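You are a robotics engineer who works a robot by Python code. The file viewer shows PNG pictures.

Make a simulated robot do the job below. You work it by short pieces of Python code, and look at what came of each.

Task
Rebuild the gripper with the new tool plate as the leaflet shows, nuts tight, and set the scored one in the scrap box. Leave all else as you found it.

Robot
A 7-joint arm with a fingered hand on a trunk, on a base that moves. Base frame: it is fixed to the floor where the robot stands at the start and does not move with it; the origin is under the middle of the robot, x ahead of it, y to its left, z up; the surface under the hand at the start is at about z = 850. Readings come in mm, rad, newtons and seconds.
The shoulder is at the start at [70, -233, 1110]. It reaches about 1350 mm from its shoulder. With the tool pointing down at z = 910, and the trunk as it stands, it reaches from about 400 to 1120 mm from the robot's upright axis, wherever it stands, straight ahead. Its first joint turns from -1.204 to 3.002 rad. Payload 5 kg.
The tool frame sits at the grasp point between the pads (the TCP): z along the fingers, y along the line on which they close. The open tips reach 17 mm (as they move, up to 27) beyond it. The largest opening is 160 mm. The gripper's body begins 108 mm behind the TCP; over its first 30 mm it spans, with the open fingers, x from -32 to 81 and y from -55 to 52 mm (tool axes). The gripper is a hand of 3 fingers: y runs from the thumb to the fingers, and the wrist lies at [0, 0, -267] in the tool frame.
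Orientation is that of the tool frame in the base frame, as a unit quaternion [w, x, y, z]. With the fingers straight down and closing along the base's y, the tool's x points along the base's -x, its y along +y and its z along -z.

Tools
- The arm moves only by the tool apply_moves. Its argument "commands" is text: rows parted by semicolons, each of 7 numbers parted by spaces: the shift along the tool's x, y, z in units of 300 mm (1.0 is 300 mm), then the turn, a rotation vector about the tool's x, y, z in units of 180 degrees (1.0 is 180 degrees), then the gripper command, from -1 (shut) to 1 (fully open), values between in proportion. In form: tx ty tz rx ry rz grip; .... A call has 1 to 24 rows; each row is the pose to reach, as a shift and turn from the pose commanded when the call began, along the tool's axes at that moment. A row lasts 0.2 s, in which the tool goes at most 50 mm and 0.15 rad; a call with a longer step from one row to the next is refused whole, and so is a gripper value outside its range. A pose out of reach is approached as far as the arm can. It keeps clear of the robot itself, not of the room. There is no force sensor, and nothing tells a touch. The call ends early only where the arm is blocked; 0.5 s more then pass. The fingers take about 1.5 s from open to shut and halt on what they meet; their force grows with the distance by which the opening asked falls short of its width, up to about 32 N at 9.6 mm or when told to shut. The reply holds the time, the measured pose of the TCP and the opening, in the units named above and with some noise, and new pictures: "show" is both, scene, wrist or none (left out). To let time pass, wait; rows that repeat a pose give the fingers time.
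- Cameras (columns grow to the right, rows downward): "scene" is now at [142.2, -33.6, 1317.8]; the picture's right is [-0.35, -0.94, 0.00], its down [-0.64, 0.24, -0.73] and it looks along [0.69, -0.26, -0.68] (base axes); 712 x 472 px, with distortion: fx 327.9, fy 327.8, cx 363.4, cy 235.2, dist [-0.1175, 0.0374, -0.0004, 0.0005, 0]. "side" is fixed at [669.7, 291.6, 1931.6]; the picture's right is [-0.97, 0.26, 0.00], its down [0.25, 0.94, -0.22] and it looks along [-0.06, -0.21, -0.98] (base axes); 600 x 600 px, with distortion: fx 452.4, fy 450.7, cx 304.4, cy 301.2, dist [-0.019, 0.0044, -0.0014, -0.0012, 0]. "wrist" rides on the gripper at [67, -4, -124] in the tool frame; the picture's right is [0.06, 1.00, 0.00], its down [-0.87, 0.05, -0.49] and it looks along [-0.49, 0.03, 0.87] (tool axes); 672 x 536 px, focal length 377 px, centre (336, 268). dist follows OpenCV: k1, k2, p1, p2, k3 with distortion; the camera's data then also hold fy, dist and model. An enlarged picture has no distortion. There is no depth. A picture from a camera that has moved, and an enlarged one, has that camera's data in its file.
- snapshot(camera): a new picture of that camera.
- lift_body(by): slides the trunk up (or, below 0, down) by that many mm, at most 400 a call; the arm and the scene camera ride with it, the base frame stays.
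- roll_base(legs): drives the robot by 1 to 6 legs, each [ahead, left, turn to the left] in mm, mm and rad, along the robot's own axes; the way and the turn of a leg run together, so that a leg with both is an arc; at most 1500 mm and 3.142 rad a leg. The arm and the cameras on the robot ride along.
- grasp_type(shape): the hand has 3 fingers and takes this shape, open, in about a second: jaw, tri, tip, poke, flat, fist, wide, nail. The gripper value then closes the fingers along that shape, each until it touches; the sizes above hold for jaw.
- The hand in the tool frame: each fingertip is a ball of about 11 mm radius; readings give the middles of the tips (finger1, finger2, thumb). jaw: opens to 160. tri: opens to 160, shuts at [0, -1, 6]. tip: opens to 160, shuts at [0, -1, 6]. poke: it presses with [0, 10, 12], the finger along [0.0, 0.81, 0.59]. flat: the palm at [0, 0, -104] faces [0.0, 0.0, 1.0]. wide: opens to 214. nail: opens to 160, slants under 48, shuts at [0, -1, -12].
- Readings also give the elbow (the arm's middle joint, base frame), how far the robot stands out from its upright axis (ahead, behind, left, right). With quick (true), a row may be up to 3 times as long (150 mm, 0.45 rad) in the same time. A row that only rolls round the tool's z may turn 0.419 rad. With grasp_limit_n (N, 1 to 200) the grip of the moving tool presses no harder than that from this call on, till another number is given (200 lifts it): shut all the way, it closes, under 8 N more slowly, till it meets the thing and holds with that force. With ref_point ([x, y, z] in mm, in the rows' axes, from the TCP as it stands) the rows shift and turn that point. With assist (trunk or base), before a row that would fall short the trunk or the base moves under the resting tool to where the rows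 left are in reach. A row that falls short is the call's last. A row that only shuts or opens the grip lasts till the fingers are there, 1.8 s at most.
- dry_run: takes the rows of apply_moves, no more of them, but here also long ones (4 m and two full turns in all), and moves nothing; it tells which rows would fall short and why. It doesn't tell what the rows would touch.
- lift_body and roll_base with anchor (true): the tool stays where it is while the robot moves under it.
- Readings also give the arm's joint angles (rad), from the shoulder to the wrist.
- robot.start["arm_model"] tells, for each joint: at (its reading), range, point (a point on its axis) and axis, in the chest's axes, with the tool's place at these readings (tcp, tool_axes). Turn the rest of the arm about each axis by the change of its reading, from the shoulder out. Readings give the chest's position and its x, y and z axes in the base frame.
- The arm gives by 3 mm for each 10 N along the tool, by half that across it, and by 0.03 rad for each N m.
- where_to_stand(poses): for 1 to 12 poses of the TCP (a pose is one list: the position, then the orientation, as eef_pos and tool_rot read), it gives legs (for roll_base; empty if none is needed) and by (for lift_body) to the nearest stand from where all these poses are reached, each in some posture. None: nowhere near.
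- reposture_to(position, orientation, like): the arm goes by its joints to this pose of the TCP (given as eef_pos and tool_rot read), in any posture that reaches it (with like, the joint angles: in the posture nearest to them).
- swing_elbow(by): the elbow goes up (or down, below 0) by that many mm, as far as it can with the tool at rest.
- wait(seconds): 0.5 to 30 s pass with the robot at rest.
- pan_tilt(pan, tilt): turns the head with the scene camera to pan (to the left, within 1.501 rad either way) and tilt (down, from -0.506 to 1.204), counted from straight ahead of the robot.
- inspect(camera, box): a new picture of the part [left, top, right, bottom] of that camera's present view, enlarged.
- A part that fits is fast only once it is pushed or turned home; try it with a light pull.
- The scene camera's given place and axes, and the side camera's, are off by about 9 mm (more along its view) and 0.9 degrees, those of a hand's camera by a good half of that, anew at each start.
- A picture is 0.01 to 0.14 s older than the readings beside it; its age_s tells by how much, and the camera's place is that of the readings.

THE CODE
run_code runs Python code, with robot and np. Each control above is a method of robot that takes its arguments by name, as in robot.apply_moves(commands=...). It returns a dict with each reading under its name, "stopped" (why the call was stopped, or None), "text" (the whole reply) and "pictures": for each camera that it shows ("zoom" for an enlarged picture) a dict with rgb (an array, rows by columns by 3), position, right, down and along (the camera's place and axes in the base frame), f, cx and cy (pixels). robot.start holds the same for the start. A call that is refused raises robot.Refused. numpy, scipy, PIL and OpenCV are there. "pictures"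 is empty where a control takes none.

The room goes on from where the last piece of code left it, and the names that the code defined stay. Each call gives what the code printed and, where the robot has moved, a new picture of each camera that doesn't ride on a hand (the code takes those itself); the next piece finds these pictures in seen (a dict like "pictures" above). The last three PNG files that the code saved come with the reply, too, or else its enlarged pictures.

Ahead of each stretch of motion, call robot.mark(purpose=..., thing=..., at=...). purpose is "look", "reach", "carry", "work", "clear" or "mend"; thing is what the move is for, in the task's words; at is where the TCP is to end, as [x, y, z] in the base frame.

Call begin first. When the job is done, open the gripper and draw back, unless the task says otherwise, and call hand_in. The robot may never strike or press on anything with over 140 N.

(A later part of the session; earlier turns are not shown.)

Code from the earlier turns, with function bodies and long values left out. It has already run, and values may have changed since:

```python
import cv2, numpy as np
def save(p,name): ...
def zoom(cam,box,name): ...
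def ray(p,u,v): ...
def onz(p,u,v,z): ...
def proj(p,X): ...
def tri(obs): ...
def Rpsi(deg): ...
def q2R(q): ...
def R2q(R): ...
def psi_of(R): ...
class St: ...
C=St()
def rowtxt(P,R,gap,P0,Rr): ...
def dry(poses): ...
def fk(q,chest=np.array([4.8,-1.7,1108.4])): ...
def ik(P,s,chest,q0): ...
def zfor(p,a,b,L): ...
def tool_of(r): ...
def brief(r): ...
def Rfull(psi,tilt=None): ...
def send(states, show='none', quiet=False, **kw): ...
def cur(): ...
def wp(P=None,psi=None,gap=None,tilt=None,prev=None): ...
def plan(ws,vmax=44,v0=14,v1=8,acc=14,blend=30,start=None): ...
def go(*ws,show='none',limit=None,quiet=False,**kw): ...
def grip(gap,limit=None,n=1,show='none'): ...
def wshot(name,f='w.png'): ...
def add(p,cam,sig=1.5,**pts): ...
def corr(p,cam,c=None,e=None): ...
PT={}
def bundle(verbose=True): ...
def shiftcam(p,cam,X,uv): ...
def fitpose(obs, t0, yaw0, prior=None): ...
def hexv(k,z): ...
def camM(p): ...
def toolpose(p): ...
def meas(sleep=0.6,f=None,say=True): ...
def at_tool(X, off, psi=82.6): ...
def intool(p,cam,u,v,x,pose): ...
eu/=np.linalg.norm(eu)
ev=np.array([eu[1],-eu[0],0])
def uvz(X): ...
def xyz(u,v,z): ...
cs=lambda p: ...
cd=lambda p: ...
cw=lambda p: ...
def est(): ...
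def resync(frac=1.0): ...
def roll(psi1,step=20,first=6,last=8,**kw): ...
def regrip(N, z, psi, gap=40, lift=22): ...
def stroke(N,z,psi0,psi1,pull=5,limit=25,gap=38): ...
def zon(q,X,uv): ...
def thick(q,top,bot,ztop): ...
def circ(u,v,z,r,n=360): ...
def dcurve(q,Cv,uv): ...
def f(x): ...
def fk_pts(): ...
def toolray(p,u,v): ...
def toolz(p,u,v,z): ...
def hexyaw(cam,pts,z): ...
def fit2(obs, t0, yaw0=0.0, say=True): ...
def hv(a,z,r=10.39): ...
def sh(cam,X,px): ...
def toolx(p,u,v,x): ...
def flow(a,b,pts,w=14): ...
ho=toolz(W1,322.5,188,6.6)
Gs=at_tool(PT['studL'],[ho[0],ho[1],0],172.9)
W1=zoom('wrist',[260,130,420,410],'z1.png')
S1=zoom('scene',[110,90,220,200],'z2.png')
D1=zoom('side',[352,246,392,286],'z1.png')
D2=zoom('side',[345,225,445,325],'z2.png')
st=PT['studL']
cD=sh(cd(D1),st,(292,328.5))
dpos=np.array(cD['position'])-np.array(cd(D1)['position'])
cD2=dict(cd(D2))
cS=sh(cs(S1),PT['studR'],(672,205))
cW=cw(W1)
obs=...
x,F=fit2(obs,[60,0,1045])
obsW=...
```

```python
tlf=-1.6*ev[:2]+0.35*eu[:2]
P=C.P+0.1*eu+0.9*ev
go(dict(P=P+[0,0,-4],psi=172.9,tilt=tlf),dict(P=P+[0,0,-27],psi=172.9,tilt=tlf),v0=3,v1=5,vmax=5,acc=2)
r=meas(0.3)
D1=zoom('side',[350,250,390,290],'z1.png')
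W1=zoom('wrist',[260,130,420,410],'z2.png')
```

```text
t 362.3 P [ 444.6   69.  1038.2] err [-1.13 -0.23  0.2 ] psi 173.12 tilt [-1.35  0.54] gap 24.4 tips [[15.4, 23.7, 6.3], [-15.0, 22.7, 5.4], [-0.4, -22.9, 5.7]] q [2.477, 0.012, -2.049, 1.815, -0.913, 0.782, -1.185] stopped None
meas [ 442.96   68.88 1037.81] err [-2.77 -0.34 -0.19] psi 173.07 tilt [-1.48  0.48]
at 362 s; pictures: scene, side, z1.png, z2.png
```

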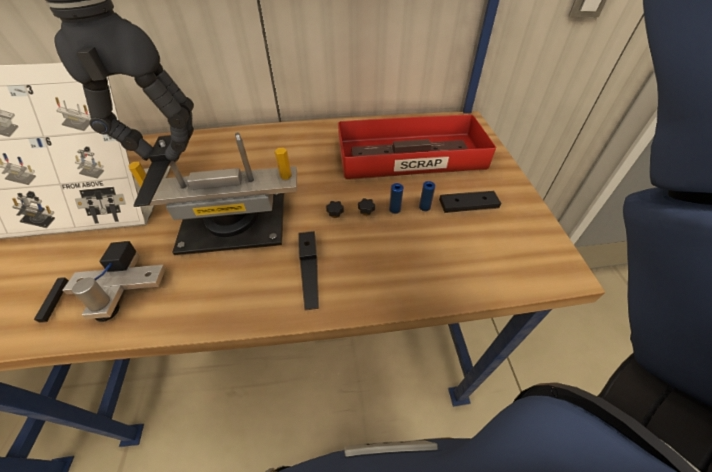

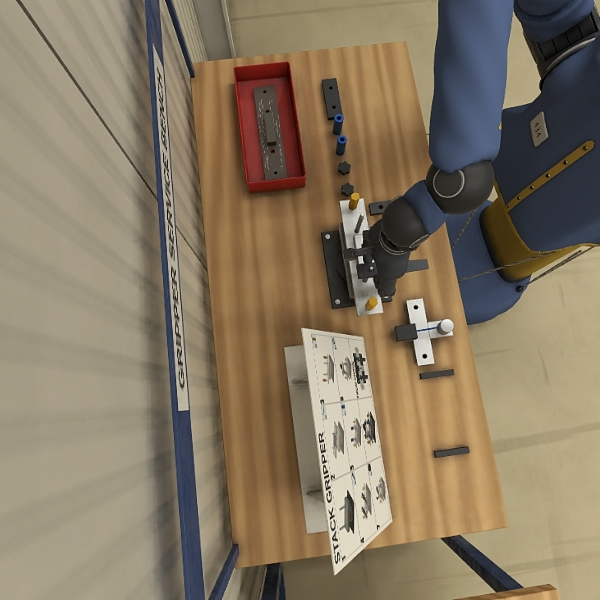

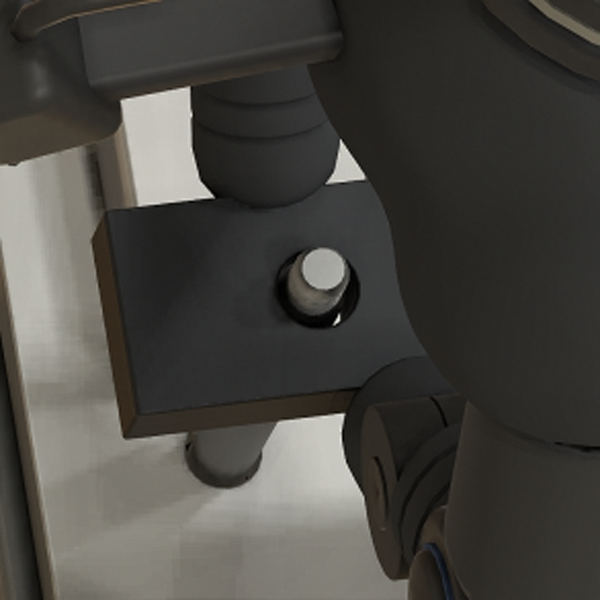

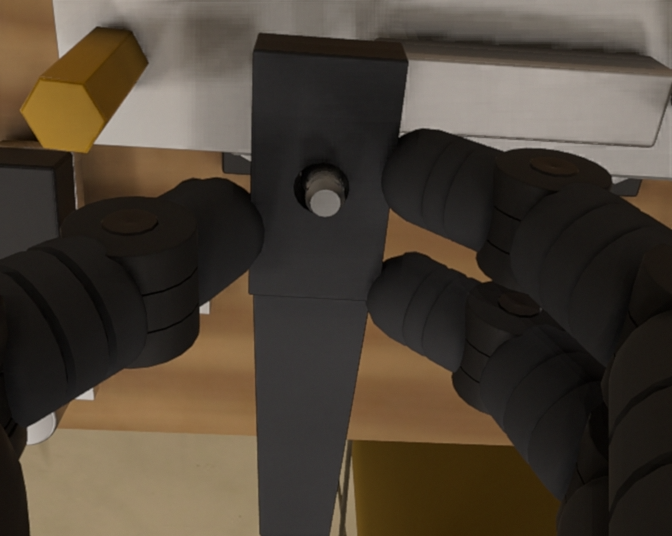

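```python
P=C.P-0.3*eu+0.4*ev; P[2]=985.0
go(dict(P=P,psi=172.9,tilt=tlf),v0=6,v1=3,vmax=10,acc=3)
r=meas(0.3)
S1=zoom('scene',[110,120,220,220],'z1.png')
W1=zoom('wrist',[160,130,480,410],'z2.png')
```

```text
t 364.2 P [444.5  68.5 984.6] err [-1.59 -0.38 -0.4 ] psi 173.12 tilt [-1.23  0.53] gap 24.4 tips [[15.4, 23.7, 6.3], [-15.0, 22.7, 5.4], [-0.4, -22.9, 5.7]] q [2.412, 0.007, -2.059, 1.852, -0.894, 0.693, -1.157] stopped None
meas [444.45  68.31 984.48] err [-1.63 -0.57 -0.52] psi 173.11 tilt [-1.27  0.62]
at 364 s; pictures: scene, side, z1.png, z2.png
```

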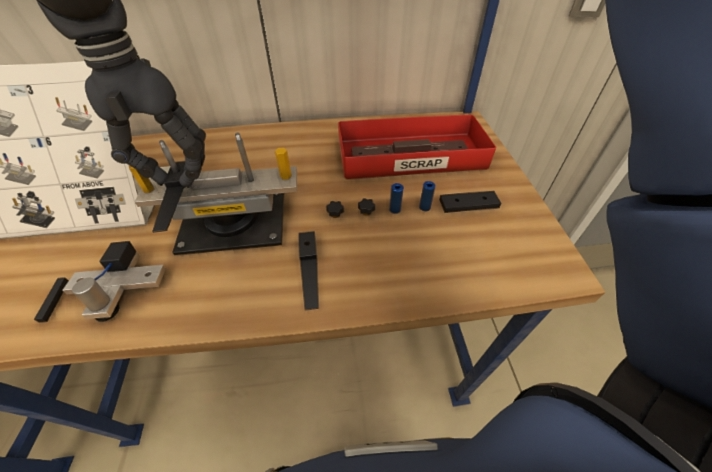

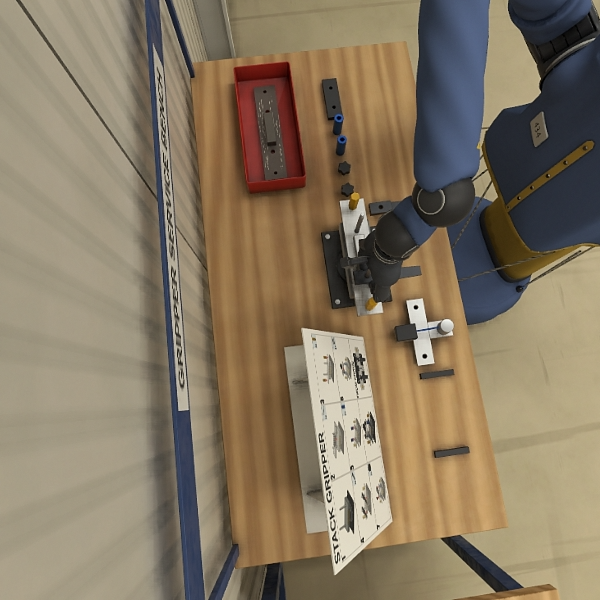

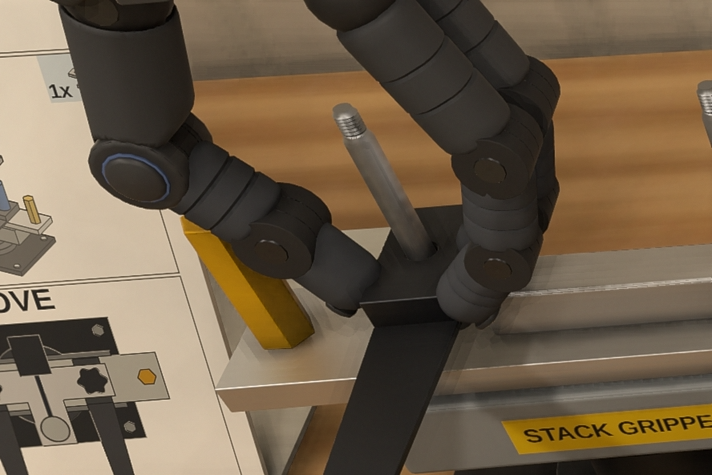

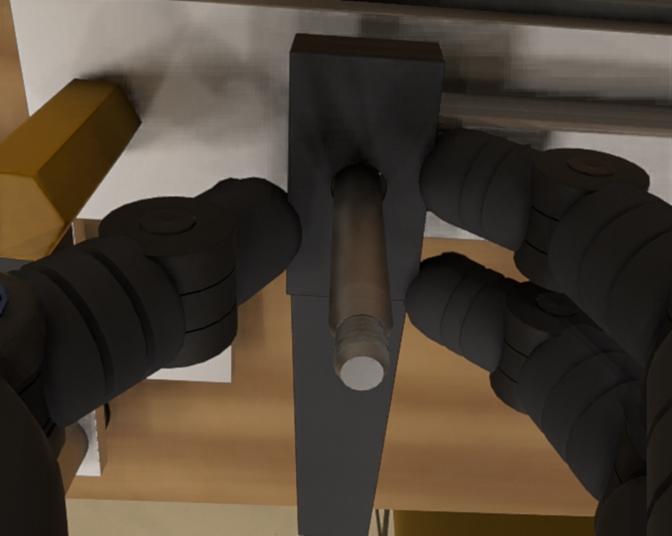

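```python
go(dict(P=C.P+0.5*eu+[0,0,-1.5],psi=172.9,tilt=tlf),v0=2,v1=2,quiet=True)
grip(33)
r=meas(0.5)
S1=zoom('scene',[110,120,220,240],'z1.png')
W1=zoom('wrist',[160,100,480,410],'z2.png')
```

```text
t 365.8 P [446.4  69.3 983.9] err [ 0.25 -0.07  0.4 ] psi 173.12 tilt [-1.35  0.43] gap 30.4 tips [[15.8, 25.1, 5.8], [-15.2, 25.9, 6.6], [0.0, -27.0, 5.2]] q [2.41, 0.003, -2.061, 1.848, -0.894, 0.693, -1.157] stopped None
meas [445.54  69.71 984.11] err [-0.61  0.34  0.61] psi 173.20 tilt [-1.45  0.39]
at 366 s; pictures: scene, side, z1.png, z2.png
```

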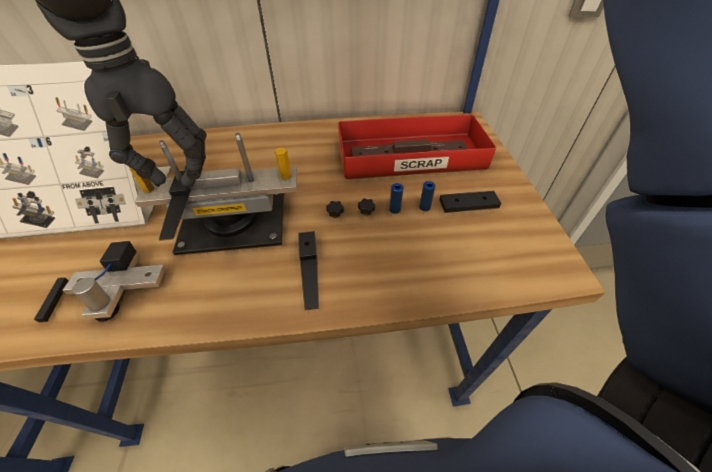

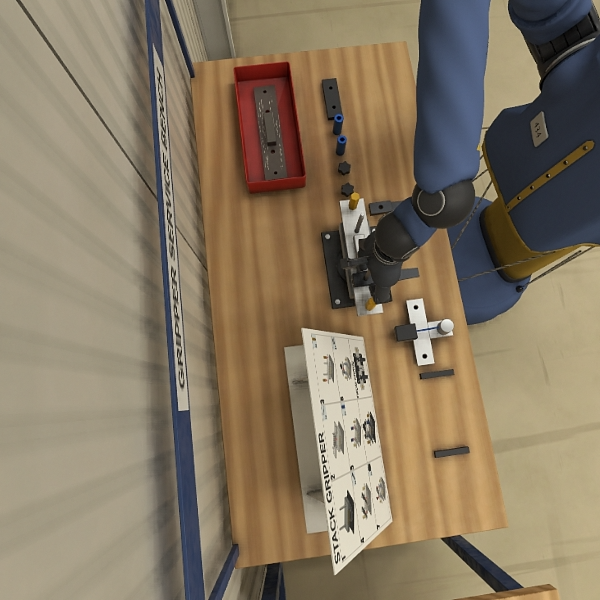

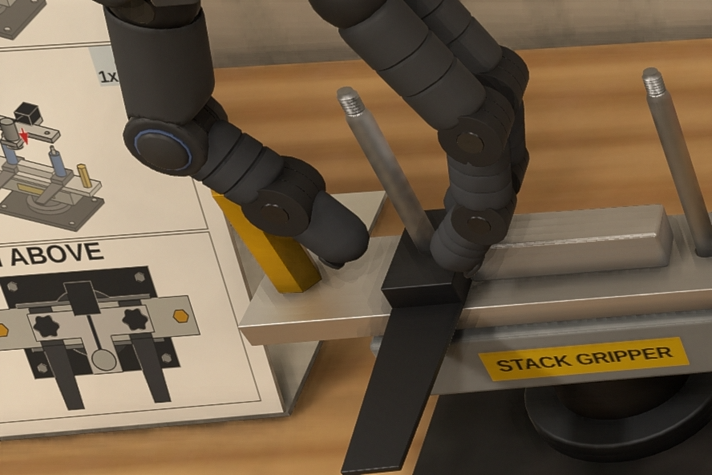

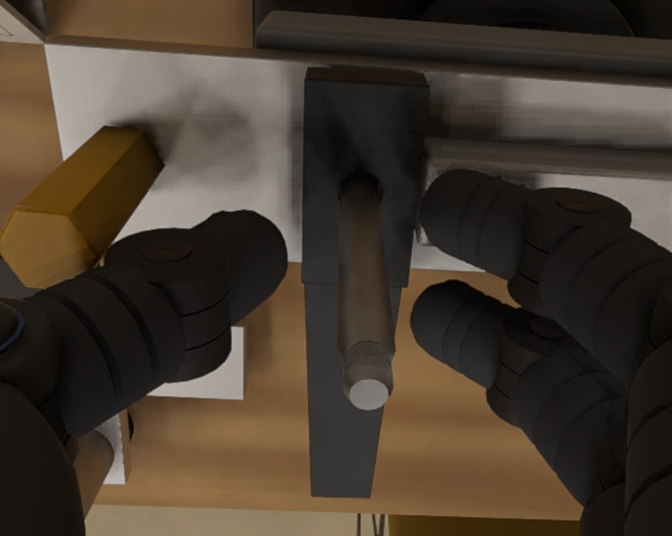

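```python
cS=sh(cs(S1),PT['studR'],(651.5,72)); cW=sh(cw(W1),PT['studL'],(369,394))
obs=[(cS,(14.7,-27.5,13.7),(383,288)),(cS,(11,-124.7,2.2),(341,472)),(cS,(-11,-124.7,2.2),(401,469)),
(cW,(14.7,27.5,13.7),(304,80)),(cW,(-14.7,27.5,13.7),(430,86)),(cW,(14.7,-27.5,13.7),(302,283)),(cW,(-14.7,-27.5,13.7),(407,288)),(cW,(11,-124.7,2.2),(311,495)),(cW,(-11,-124.7,2.2),(369,497))]
x,F=fit2(obs,[60,0,944.5])
S3=zoom('scene',[250,215,340,315],'z1.png')
D3=zoom('side',[360,190,440,270],'z2.png')
```

```text
pos [ 59.94   0.84 944.69] lean u,v [-1.16 -0.27] yaw -0.7 rms mm 0.3 max 0.53
at 366 s; pictures: z1.png, z2.png
```

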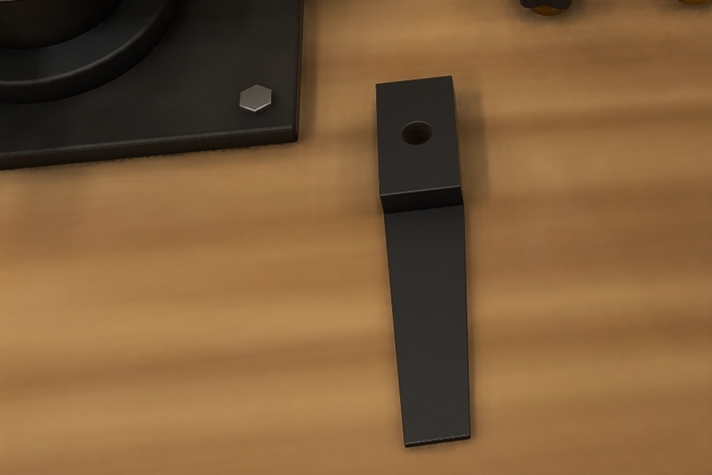

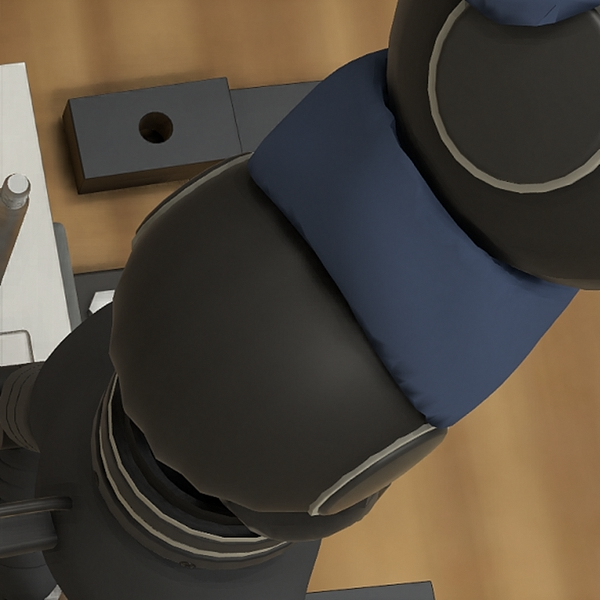

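```python
print('foot corner',uvz(onz(cs(S3),297,141,848.3)),uvz(onz(cs(S3),297,126,857)))
print('fork hole',uvz(onz(cs(S3),416.5,133,862)),uvz(onz(cd(D3),156,127.5,862)))
print(dry([(xyz(60,-11,1070),172.9),(xyz(-60,-80,1070),83),(xyz(-147,-98,960),-5.7),(xyz(-147,-98,869),-5.7),(xyz(-60,-11,1070),-7.1),(xyz(-60,-11,985),-7.1)]))
```

```text
foot corner [-99.07 -74.09 848.3 ] [-100.62  -73.93  857.  ]
fork hole [-146.77  -87.46  862.  ] [-146.49  -86.47  862.  ]
would fall short: row 5, 6 (row 5: joint 3, 7 at its end (1 is at the shoulder); short by 43.0 mm and 1.134 rad; another posture of the arm reaches the last pose; with assist the robot looks for a place from which the rows are in reach)
fingertips at the last pose, as now bent (base frame): [[418.0, -23.0, 979.0], [448.0, -26.0, 978.0], [427.0, -77.0, 980.0]]
at 366 s; pictures: scene, side
```

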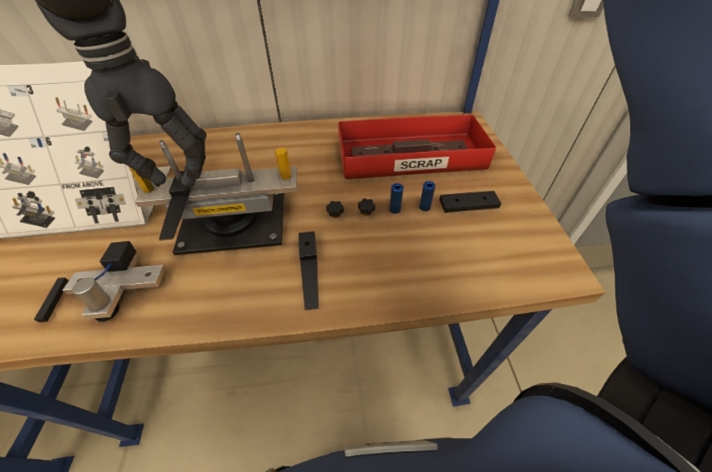

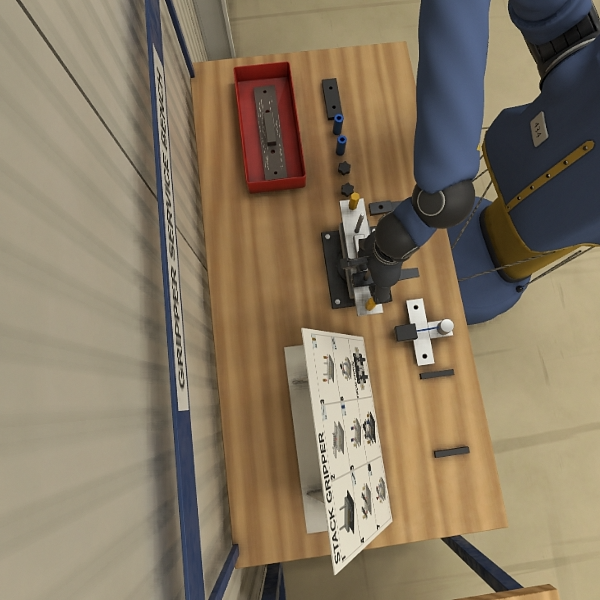

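```python
print(dry([(xyz(60,-11,1070),172.9),(xyz(-60,-80,1070),83),(xyz(-147,-98,960),-4.7),(xyz(-147,-98,869),-4.7),(xyz(-147,-98,1000),-4.7),(xyz(-60,-11,1070),-4.7),(xyz(-60,-11,985),-4.7)]))
print(dry([(xyz(60,-11,1070),172.9),(xyz(-60,-80,1070),83),(xyz(-60,-11,1070),-4.7),(xyz(-60,-11,985),-4.7)]))
print(dry([(xyz(60,-11,1070),172.9),(xyz(-60,-80,1070),83),(xyz(-147,-98,960),-4.7),(xyz(-147,-98,869),-4.7)]))
am=robot.start['arm_model']; print(am)
```

```text
every row is in reach
fingertips at the last pose, as now bent (base frame): [[417.0, -24.0, 979.0], [447.0, -25.0, 978.0], [428.0, -77.0, 980.0]]
every row is in reach
fingertips at the last pose, as now bent (base frame): [[417.0, -24.0, 979.0], [447.0, -25.0, 978.0], [428.0, -77.0, 980.0]]
every row is in reach
fingertips at the last pose, as now bent (base frame): [[320.0, -100.0, 863.0], [350.0, -101.0, 862.0], [331.0, -153.0, 864.0]]
{'at': [2.15583, 0.0103, -1.53798, 1.79961, -1.46049, 0.57386, 1.83172], 'range': [[-1.15192, 2.96706], [-0.40143, 2.56563], [-2.56563, 2.56563], [0.03491, 2.51327], [-1.46608, 1.46608], [-2.00713, 2.00713], [-3.00197, 3.00197]], 'point': [[65.4, -144.2, 0.9], [65.4, -232.1, 1.0], [205.5, -233.8, 94.7], [532.0, -200.0, 314.3], [478.4, 222.1, 294.8], [528.4, 235.2, 216.0], [528.8, 235.1, 161.0]], 'axis': [[0.0, -1.0, 0.001], [0.5557, -0.0008, -0.8314], [0.8313, -0.0098, 0.5557], [-0.5557, -0.032, 0.8308], [0.8075, 0.2171, 0.5485], [-0.2579, 0.9662, -0.0028], [0.0071, -0.001, -1.0]], 'slides': [False, False, False, False, False, False, False], 'tcp': [530.3, 234.9, -50.7], 'tool_axes': [[-1.0, 0.0, -0.0071], [0.0, 1.0, -0.001], [0.0071, -0.001, -1.0]]}
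at 366 s; pictures: scene, side
```

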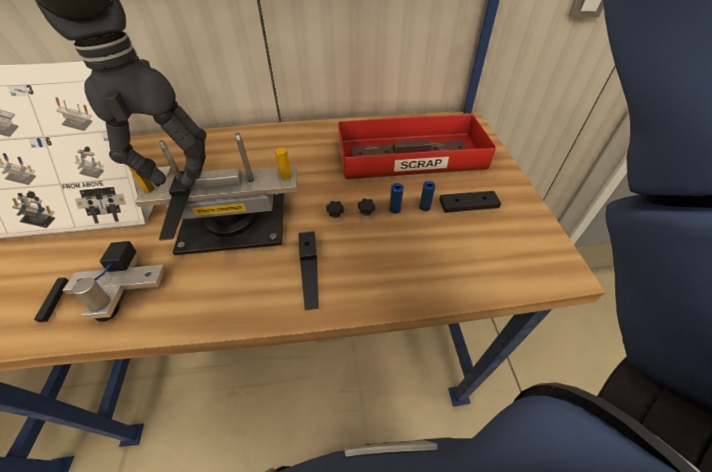

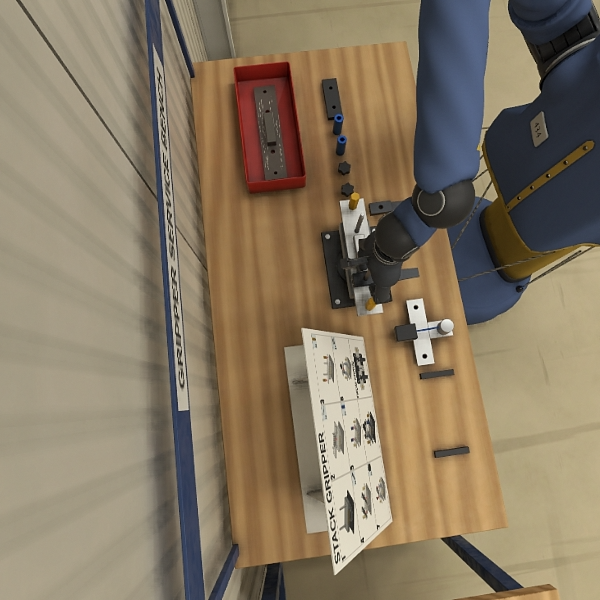

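```python
robot.mark(purpose="clear",thing="left finger",at=list(C.P+[0,0,85]))
b=np.array([0.0245,0.9997]); g=np.array([-146.65,-87.0])-11*b; psiR=-5.7
P0=C.P.copy()
robot.mark(purpose="reach",thing="right finger",at=list(xyz(g[0],g[1],868.5)))
go(dict(P=P0+[0,0,88],psi=172.9,gap=33,tilt=[0,0]),dict(P=xyz(-10,-75,1078),psi=118,gap=40),dict(P=xyz(-125,-106,1045),psi=42,gap=44),dict(P=xyz(g[0],g[1],955),psi=psiR,gap=44),dict(P=xyz(g[0],g[1],897),psi=psiR,gap=44),v0=8,v1=6,blend=14)
r=meas(0.4,f='w.png')
W1=zoom('wrist',[270,110,480,460],'z1.png')
S1=zoom('scene',[120,130,320,260],'z2.png')
```

```text
t 372.6 P [ 332.8 -126.3  896.6] err [-0.66 -0.24 -0.4 ] psi -5.62 tilt [-0.12 -0.11] gap 41.4 tips [[14.6, 31.5, 7.2], [-14.6, 31.6, 7.6], [0.6, -34.4, 5.0]] q [2.18, 0.412, -1.869, 2.353, -1.152, 0.361, 2.032] stopped None
meas [ 333.67 -126.99  895.11] err [ 0.21 -0.93 -1.89] psi -5.64 tilt [-0.01 -0.09]
at 373 s; pictures: scene, side, w.png, z1.png, z2.png
```

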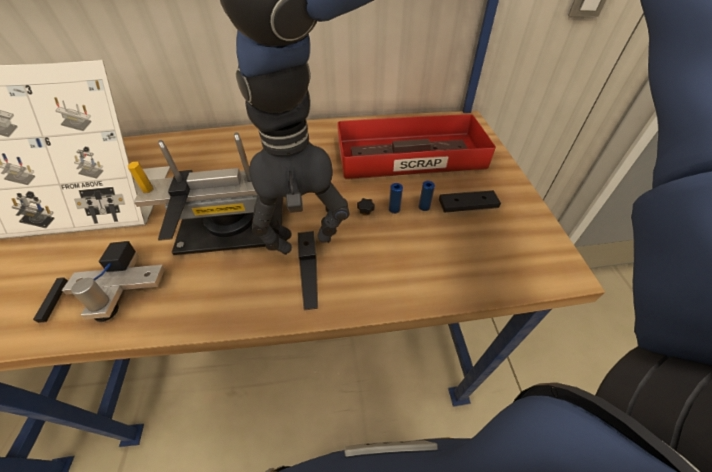

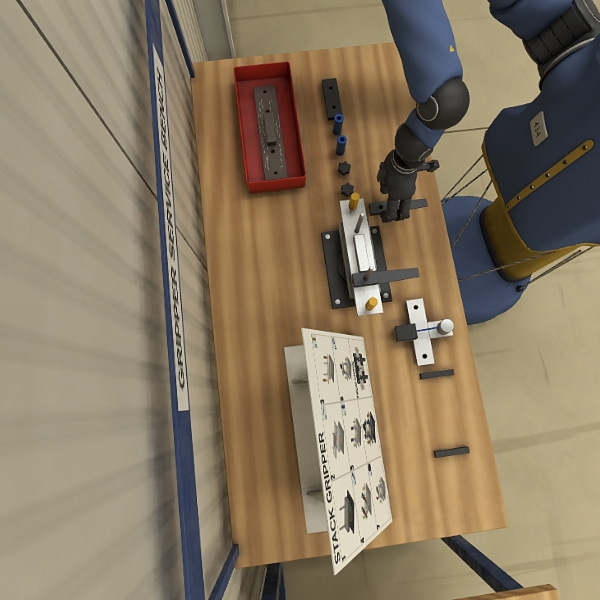

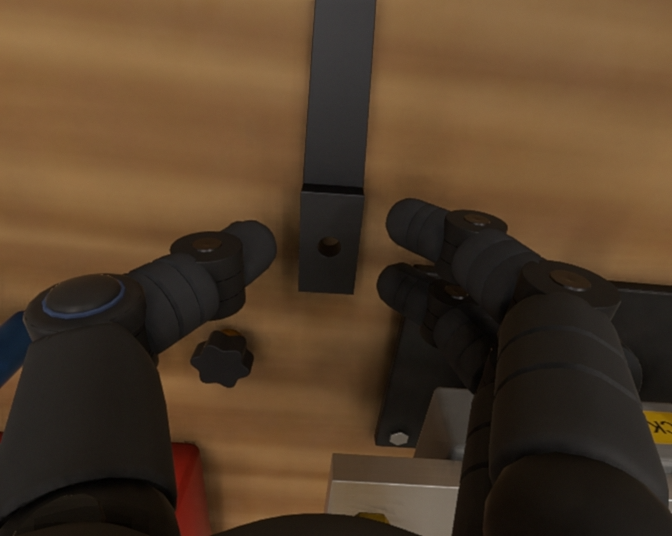

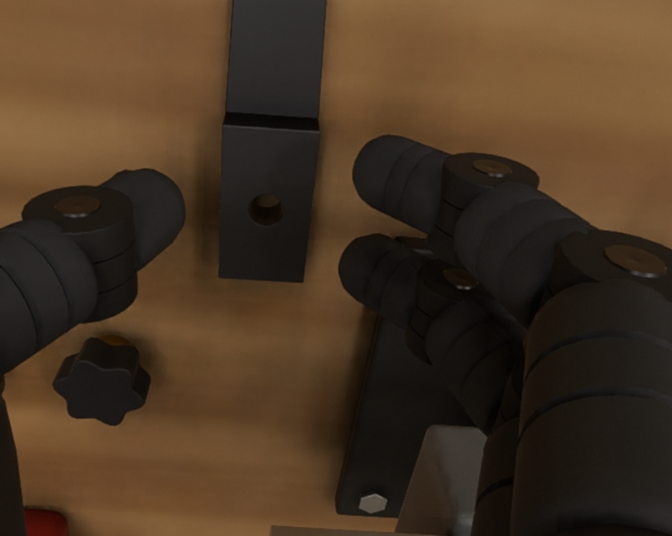

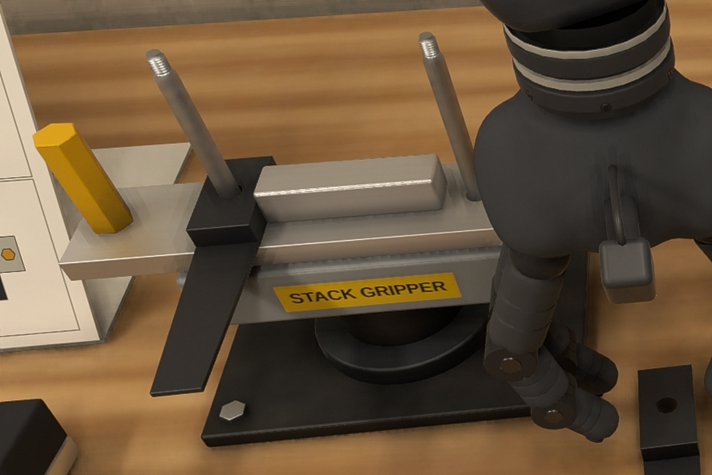

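```python
zt=896-862
Q={nm:toolz(W1,p[0],p[1],zt) for nm,p in [('hole',(266,208)),('a',(223,124)),('b',(319,131)),('c',(303,281)),('d',(219,277))]}
for k,v in Q.items(): print(k,v.round(1))
d=Q['hole']-np.array([-10.8,-0.3,0]); d[2]=0
P=C.P+C.R@d; P[2]=868.4
if np.linalg.norm(d)<4:
    go(dict(P=P,psi=psiR,gap=44),v0=8,v1=3,vmax=10,acc=4)
    grip(0,200)
    r=meas(0.3)
    W1=zoom('wrist',[260,130,420,410],'z1.png')
```

```text
hole [-10.1  -0.   34. ]
a [ 16.9 -14.4  34. ]
b [16.7 14.3 34. ]
c [-37.4  14.4  34. ]
d [-37.8 -14.6  34. ]
t 374.0 P [ 332.3 -124.7  869.5] err [-0.52  1.01  1.1 ] psi -5.62 tilt [-0.12 -0.11] gap 41.6 tips [[14.6, 31.5, 7.2], [-14.6, 31.6, 7.6], [0.6, -34.4, 5.0]] q [2.143, 0.396, -1.897, 2.358, -1.138, 0.302, 2.04] stopped None
t 374.9 P [ 332.3 -125.2  869.4] err [-0.52  0.51  1.  ] psi -5.62 tilt [-0.23 -0.1 ] gap 24.3 tips [[15.6, 22.8, 6.5], [-15.6, 22.4, 6.9], [0.7, -25.0, 4.6]] q [2.143, 0.396, -1.897, 2.358, -1.138, 0.304, 2.04] stopped None
meas [ 333.27 -125.52  868.82] err [0.45 0.19 0.42] psi -5.61 tilt [ 0.   -0.18]
at 375 s; pictures: scene, side, z1.png
```

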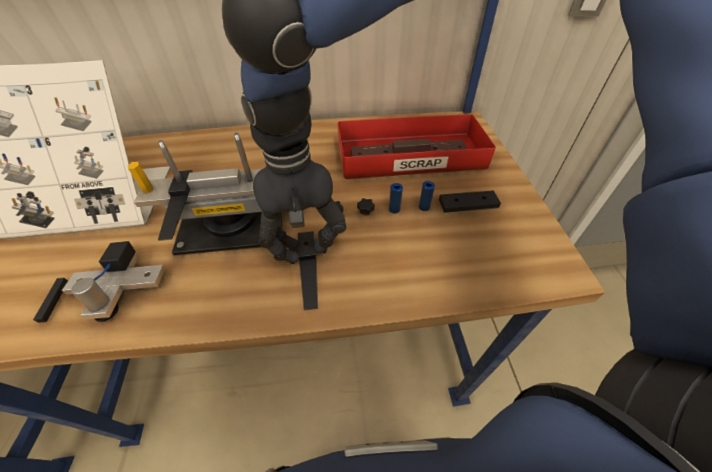

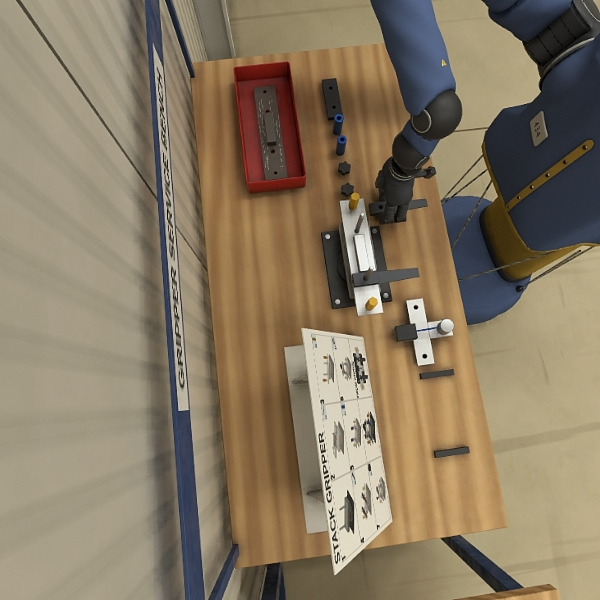

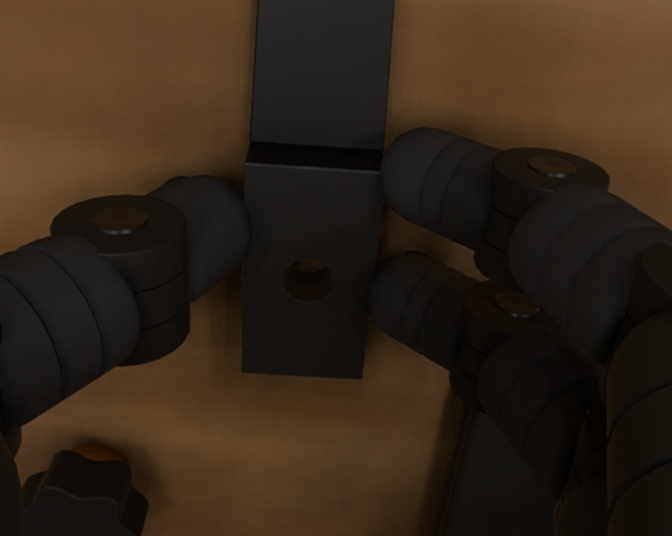

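```python
print([toolz(W1,a,b,7).round(1) for a,b in [(308,279),(245,161),(381,170),(362,378),(242,373)]])
robot.mark(purpose="carry",thing="right finger",at=list(xyz(-60,-11,985)))
WR0=W1
go(dict(P=C.P+[0,0,22],psi=psiR),v0=4,v1=6,vmax=8,acc=3)
r=meas(0.5)
W1=zoom('wrist',[260,130,420,410],'z1.png')
print(flow(WR0,W1,[(245,161),(381,170),(362,378),(242,373),(308,279)],16))
S1=zoom('scene',[250,210,370,320],'z2.png')
```

```text
[array([-11.1,  -1.2,   7. ]), array([ 16.4, -15.6,   7. ]), array([16.4, 12.5,  7. ]), array([-38.5,  13.6,   7. ]), array([-39. , -15.8,   7. ])]
t 376.1 P [ 332.5 -125.5  889.3] err [-0.32  0.21 -1.1 ] psi -5.62 tilt [-0.13 -0.22] gap 24.6 tips [[15.6, 22.8, 6.5], [-15.0, 21.8, 5.7], [0.8, -23.5, 4.2]] q [2.169, 0.407, -1.874, 2.353, -1.15, 0.344, 2.035] stopped None
meas [ 333.71 -124.37  889.04] err [ 0.89  1.34 -1.36] psi -5.53 tilt [ 0.08 -0.29]
[(4, 2, 0.96), (-1, 1, 0.99), (4, 3, 0.99), (3, 4, 0.99), (6, 3, 0.72)]
at 376 s; pictures: scene, side, z1.png, z2.png
```

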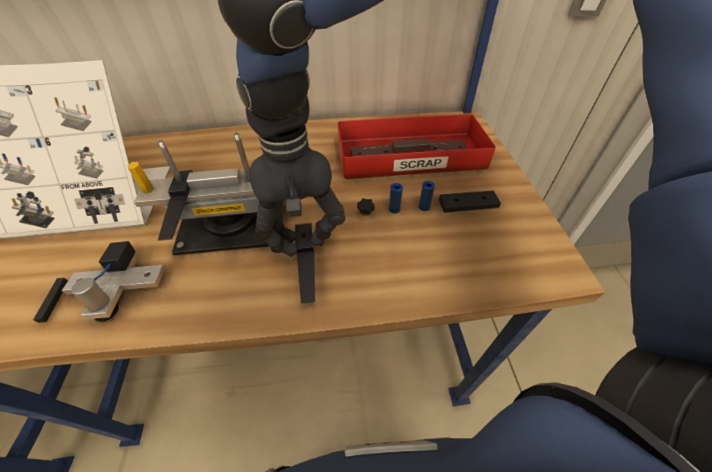

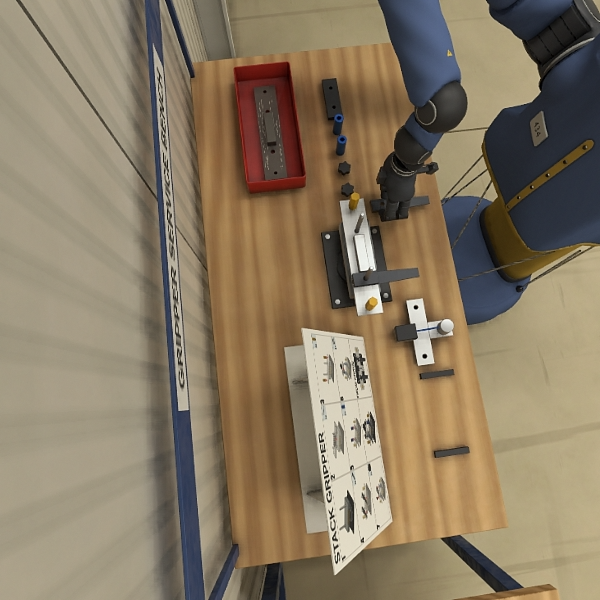

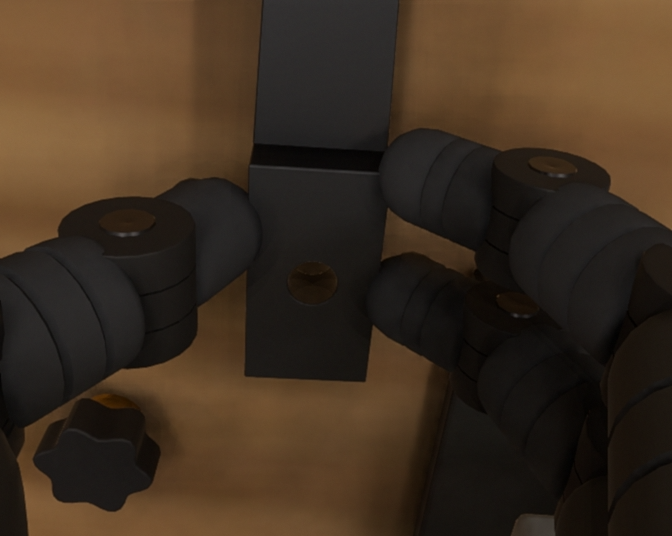

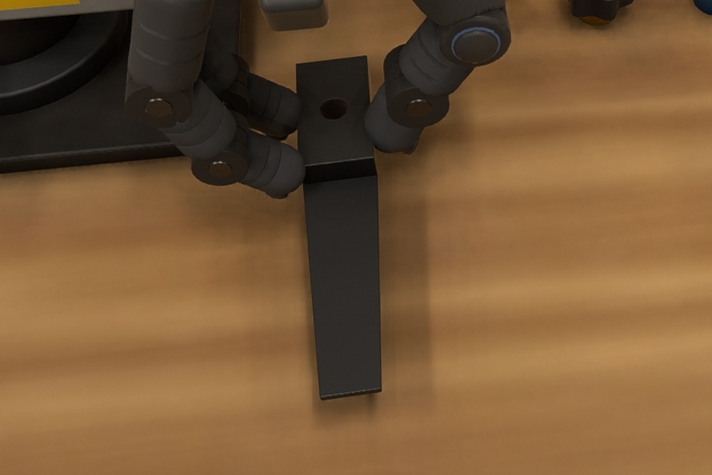

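```python
ho=toolz(W1,313,283,7.2); print(ho)
tlr=1.3*ev[:2]
Gs=at_tool(PT['studR'],[ho[0],ho[1],0],-7.1)-0.45*eu; print(uvz(Gs))
go(dict(P=xyz(-140,-96,1000),psi=-6),dict(P=xyz(-105,-62,1078),psi=-6.6,tilt=tlr*.6),dict(P=np.r_[Gs[:2],1080],psi=-7.1,tilt=tlr),dict(P=np.r_[Gs[:2],1065],psi=-7.1,tilt=tlr),v0=5,v1=3,vmax=24,acc=5,blend=16)
r=meas(0.5)
W1=zoom('wrist',[260,130,420,410],'z1.png')
S1=zoom('scene',[180,85,290,195],'z2.png')
D2=zoom('side',[340,180,440,280],'z3.png')
print(proj(cd(D2),PT['studR']),proj(cs(S1),PT['studR']))
```

```text
[-12.16   0.04   7.2 ]
[ -60.46  -12.19 1038.12]
t 379.7 P [ 430.7  -50.4 1066.4] err [1.4  0.47 1.4 ] psi -7.11 tilt [ 1.12 -0.41] gap 24.6 tips [[15.6, 22.8, 6.5], [-15.0, 21.8, 5.7], [0.8, -23.5, 4.2]] q [2.393, 0.3, -1.881, 1.983, -1.173, 0.682, 1.831] stopped None
meas [ 432.    -50.95 1065.69] err [ 2.69 -0.08  0.69] psi -7.04 tilt [ 1.33 -0.47]
[132.9  207.06] [370.38 218.39]
at 380 s; pictures: scene, side, z1.png, z2.png, z3.png
```

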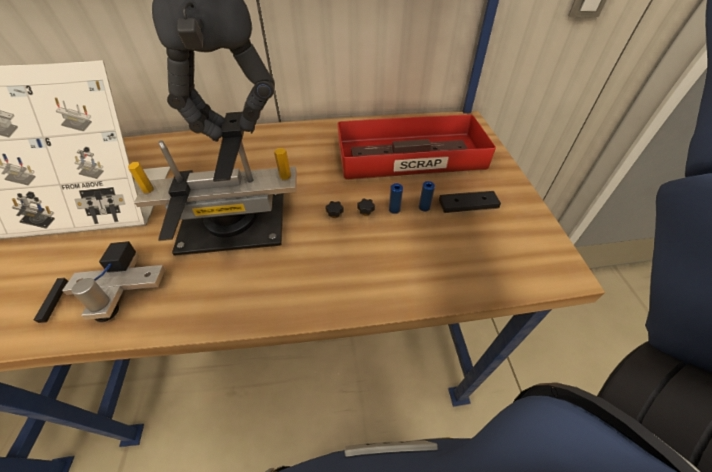

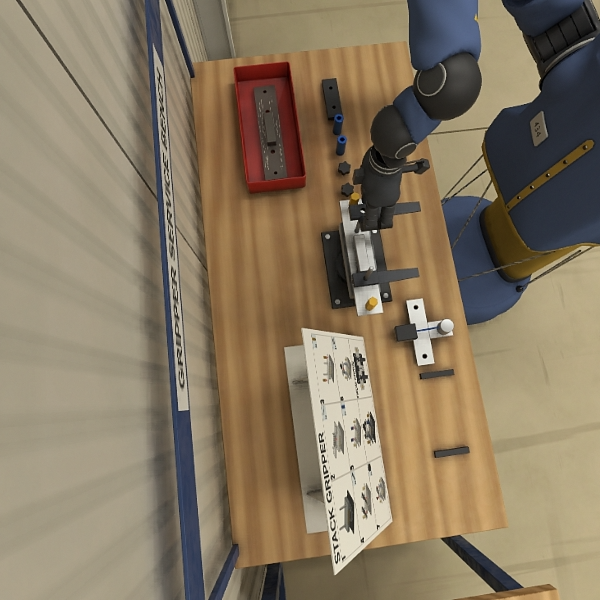

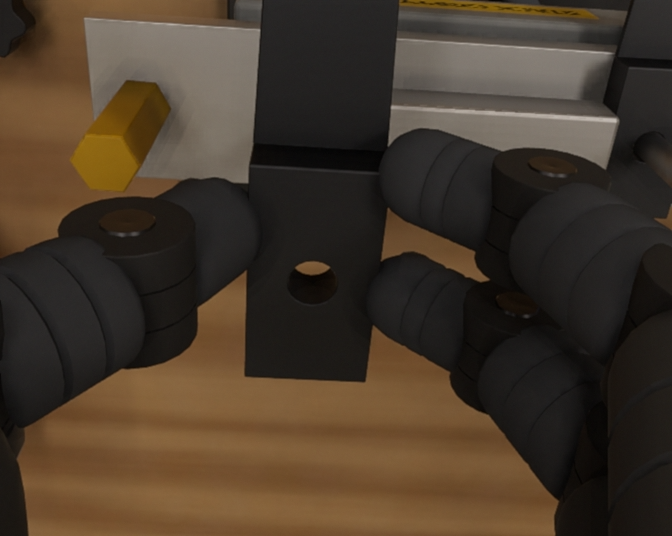

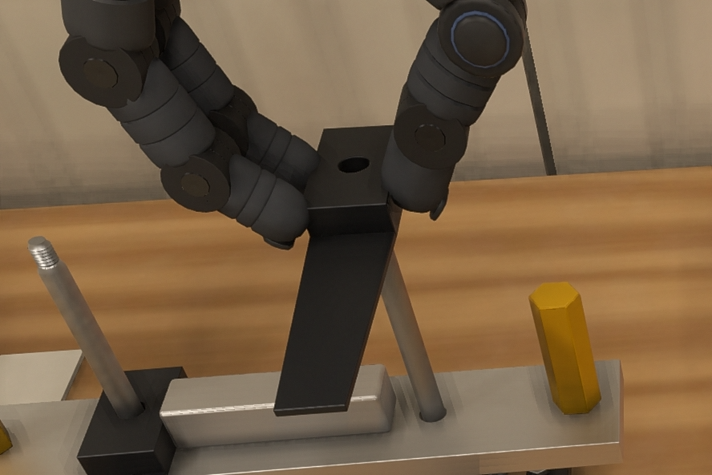

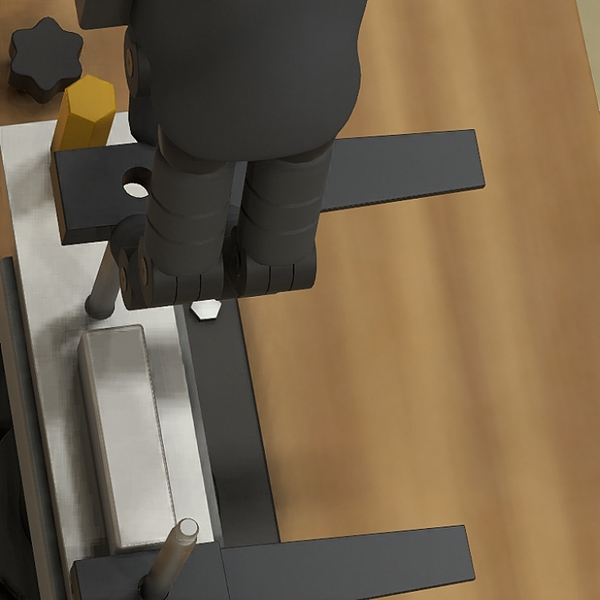

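```python
st=PT['studR']
cD=sh(cd(D2),st,proj(cd(D2),xyz(-59.29,-0.42,1038.1)))
print(proj(cs(S1),PT['studL']),proj(cs(S1),st-[0,0,93.6]),proj(cd(D2),PT['studL']))
cS=sh(cs(S1),PT['studL'],(38.5,241))
obs=[(cD,(-14.7,27.5,13.7),(56,152)),(cD,(14.7,27.5,13.7),(66,230)),(cD,(14.7,27.5,0),(62,245)),(cD,(0,0,13.7),(137,182)),(cD,(-11,-124.7,2.2),(474,129)),(cD,(11,-124.7,2.2),(485,186)),
(cS,(14.7,27.5,13.7),(323,129)),(cS,(14.7,-27.5,13.7),(307,207)),(cS,(-14.7,-27.5,13.7),(388,204)),(cS,(0,0,13.7),(354,165)),(cS,(11,-124.7,2.2),(275,409)),(cS,(-11,-124.7,2.2),(348,405))]
x,F=fit2(obs,[-60,0,1045]); print(F([0,0,0])-uvz(st), uvz(st))
cW=cw(W1)
obsW=[(cW,(-14.7,-27.5,13.7),(249,164)),(cW,(14.7,27.5,13.7),(366,381)),(cW,(-14.7,27.5,13.7),(245,376)),(cW,(0,0,13.7),(312.5,283))]
x2,F2=fit2(obs+obsW,[-60,0,1045])
print('wrist: plate corner',uvz(onz(cW,85,18,944.5)),'hole',uvz(onz(cW,312.5,283,x[2]+13.7)))
```

```text
[ 37.03 239.8 ] [434.12 412.84] [187.37 527.59]
pos [ -60.29    1.53 1046.12] lean u,v [-0.63 -0.48] yaw 0.2 rms mm 0.59 max 1.81
[-0.32  1.56  8.  ] [ -59.97   -0.03 1038.12]
pos [ -60.24    1.62 1046.2 ] lean u,v [-0.37 -0.53] yaw 0.2 rms mm 0.52 max 1.91
wrist: plate corner [-138.27  -26.84  944.5 ] hole [ -60.15    1.91 1059.82]
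at 380 s; pictures: none, as the robot has not moved
```

```python
tlr=1.0*ev[:2]+0.4*eu[:2]
P=C.P+0.3*eu-1.0*ev
go(dict(P=P+[0,0,-4],psi=-7.1,tilt=tlr),dict(P=P+[0,0,-27],psi=-7.1,tilt=tlr),v0=3,v1=5,vmax=5,acc=2)
r=meas(0.3)
D1=zoom('side',[342,195,382,235],'z1.png')
W1=zoom('wrist',[260,130,420,410],'z2.png')
```

```text
t 381.2 P [ 430.   -49.3 1037. ] err [ 1.65  1.15 -1.  ] psi -7.23 tilt [1.39 0.26] gap 24.6 tips [[15.6, 22.8, 6.5], [-15.0, 21.8, 5.7], [0.8, -23.5, 4.2]] q [2.351, 0.3, -1.885, 2.005, -1.159, 0.641, 1.854] stopped None
meas [ 429.12  -50.9  1037.09] err [ 0.78 -0.45 -0.91] psi -7.11 tilt [1.52 0.12]
at 381 s; pictures: scene, side, z1.png, z2.png
```

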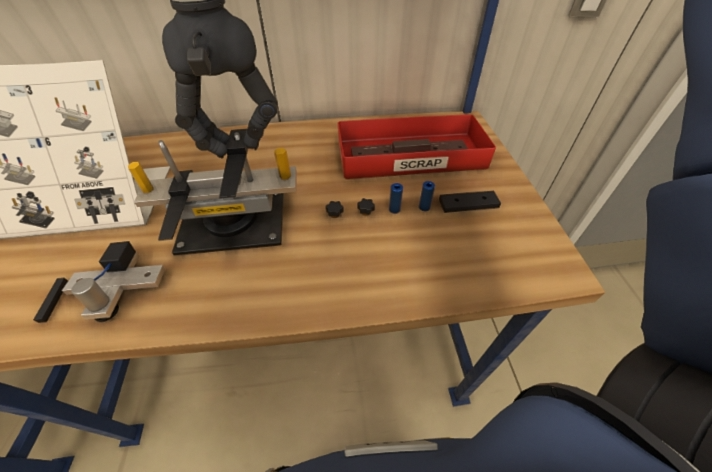

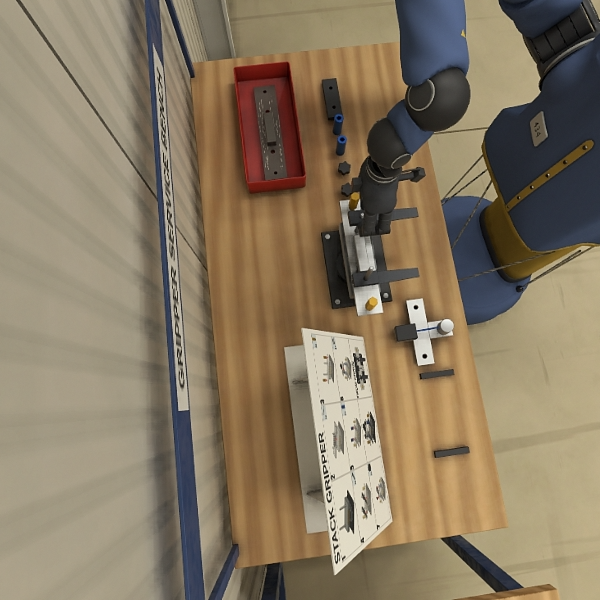

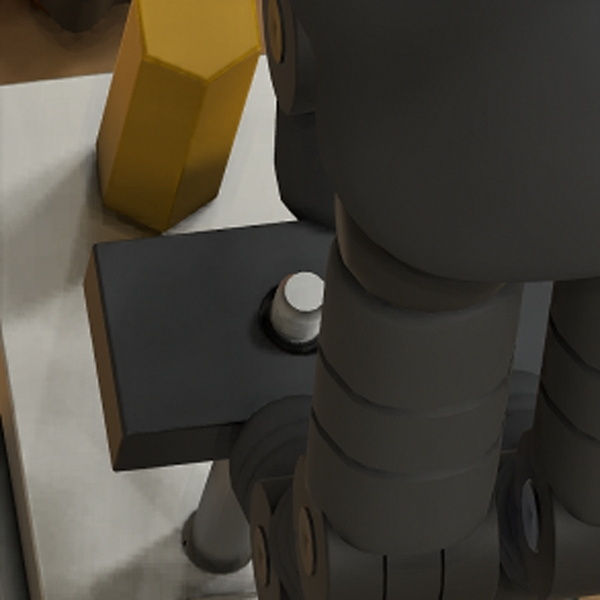

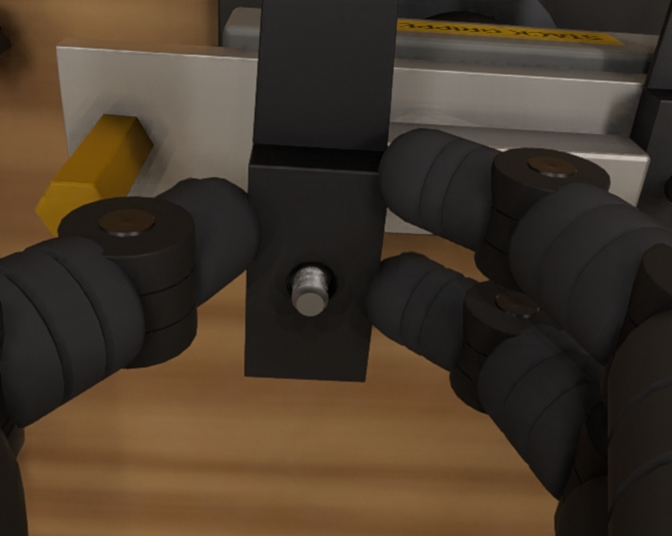

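```python
P=C.P-0.7*eu; P[2]=983.8
go(dict(P=P,psi=-7.1,tilt=tlr),v0=6,v1=3,vmax=10,acc=3)
e=C.last['eef_pos'][2]-C.P[2]
if e<2.5:
    grip(33)
r=meas(0.5)
S1=zoom('scene',[190,120,310,240],'z1.png')
W1=zoom('wrist',[160,60,480,410],'z2.png')
```

```text
t 383.1 P [428.1 -49.1 984.8] err [-0.16  2.04  1.  ] psi -7.23 tilt [1.27 0.15] gap 25.1 tips [[15.6, 22.8, 6.5], [-15.0, 21.8, 5.7], [0.0, -23.7, 4.5]] q [2.29, 0.293, -1.908, 2.046, -1.124, 0.552, 1.892] stopped None
t 384.3 P [427.7 -49.9 984.2] err [-0.56  1.24  0.4 ] psi -7.23 tilt [1.04 0.05] gap 33.1 tips [[14.9, 25.7, 5.3], [-14.7, 25.3, 6.5], [-0.3, -27.7, 3.8]] q [2.29, 0.29, -1.908, 2.042, -1.127, 0.553, 1.892] stopped None
meas [428.04 -49.99 984.41] err [-0.22  1.16  0.61] psi -7.18 tilt [1.1  0.11]
at 384 s; pictures: scene, side, z1.png, z2.png
```

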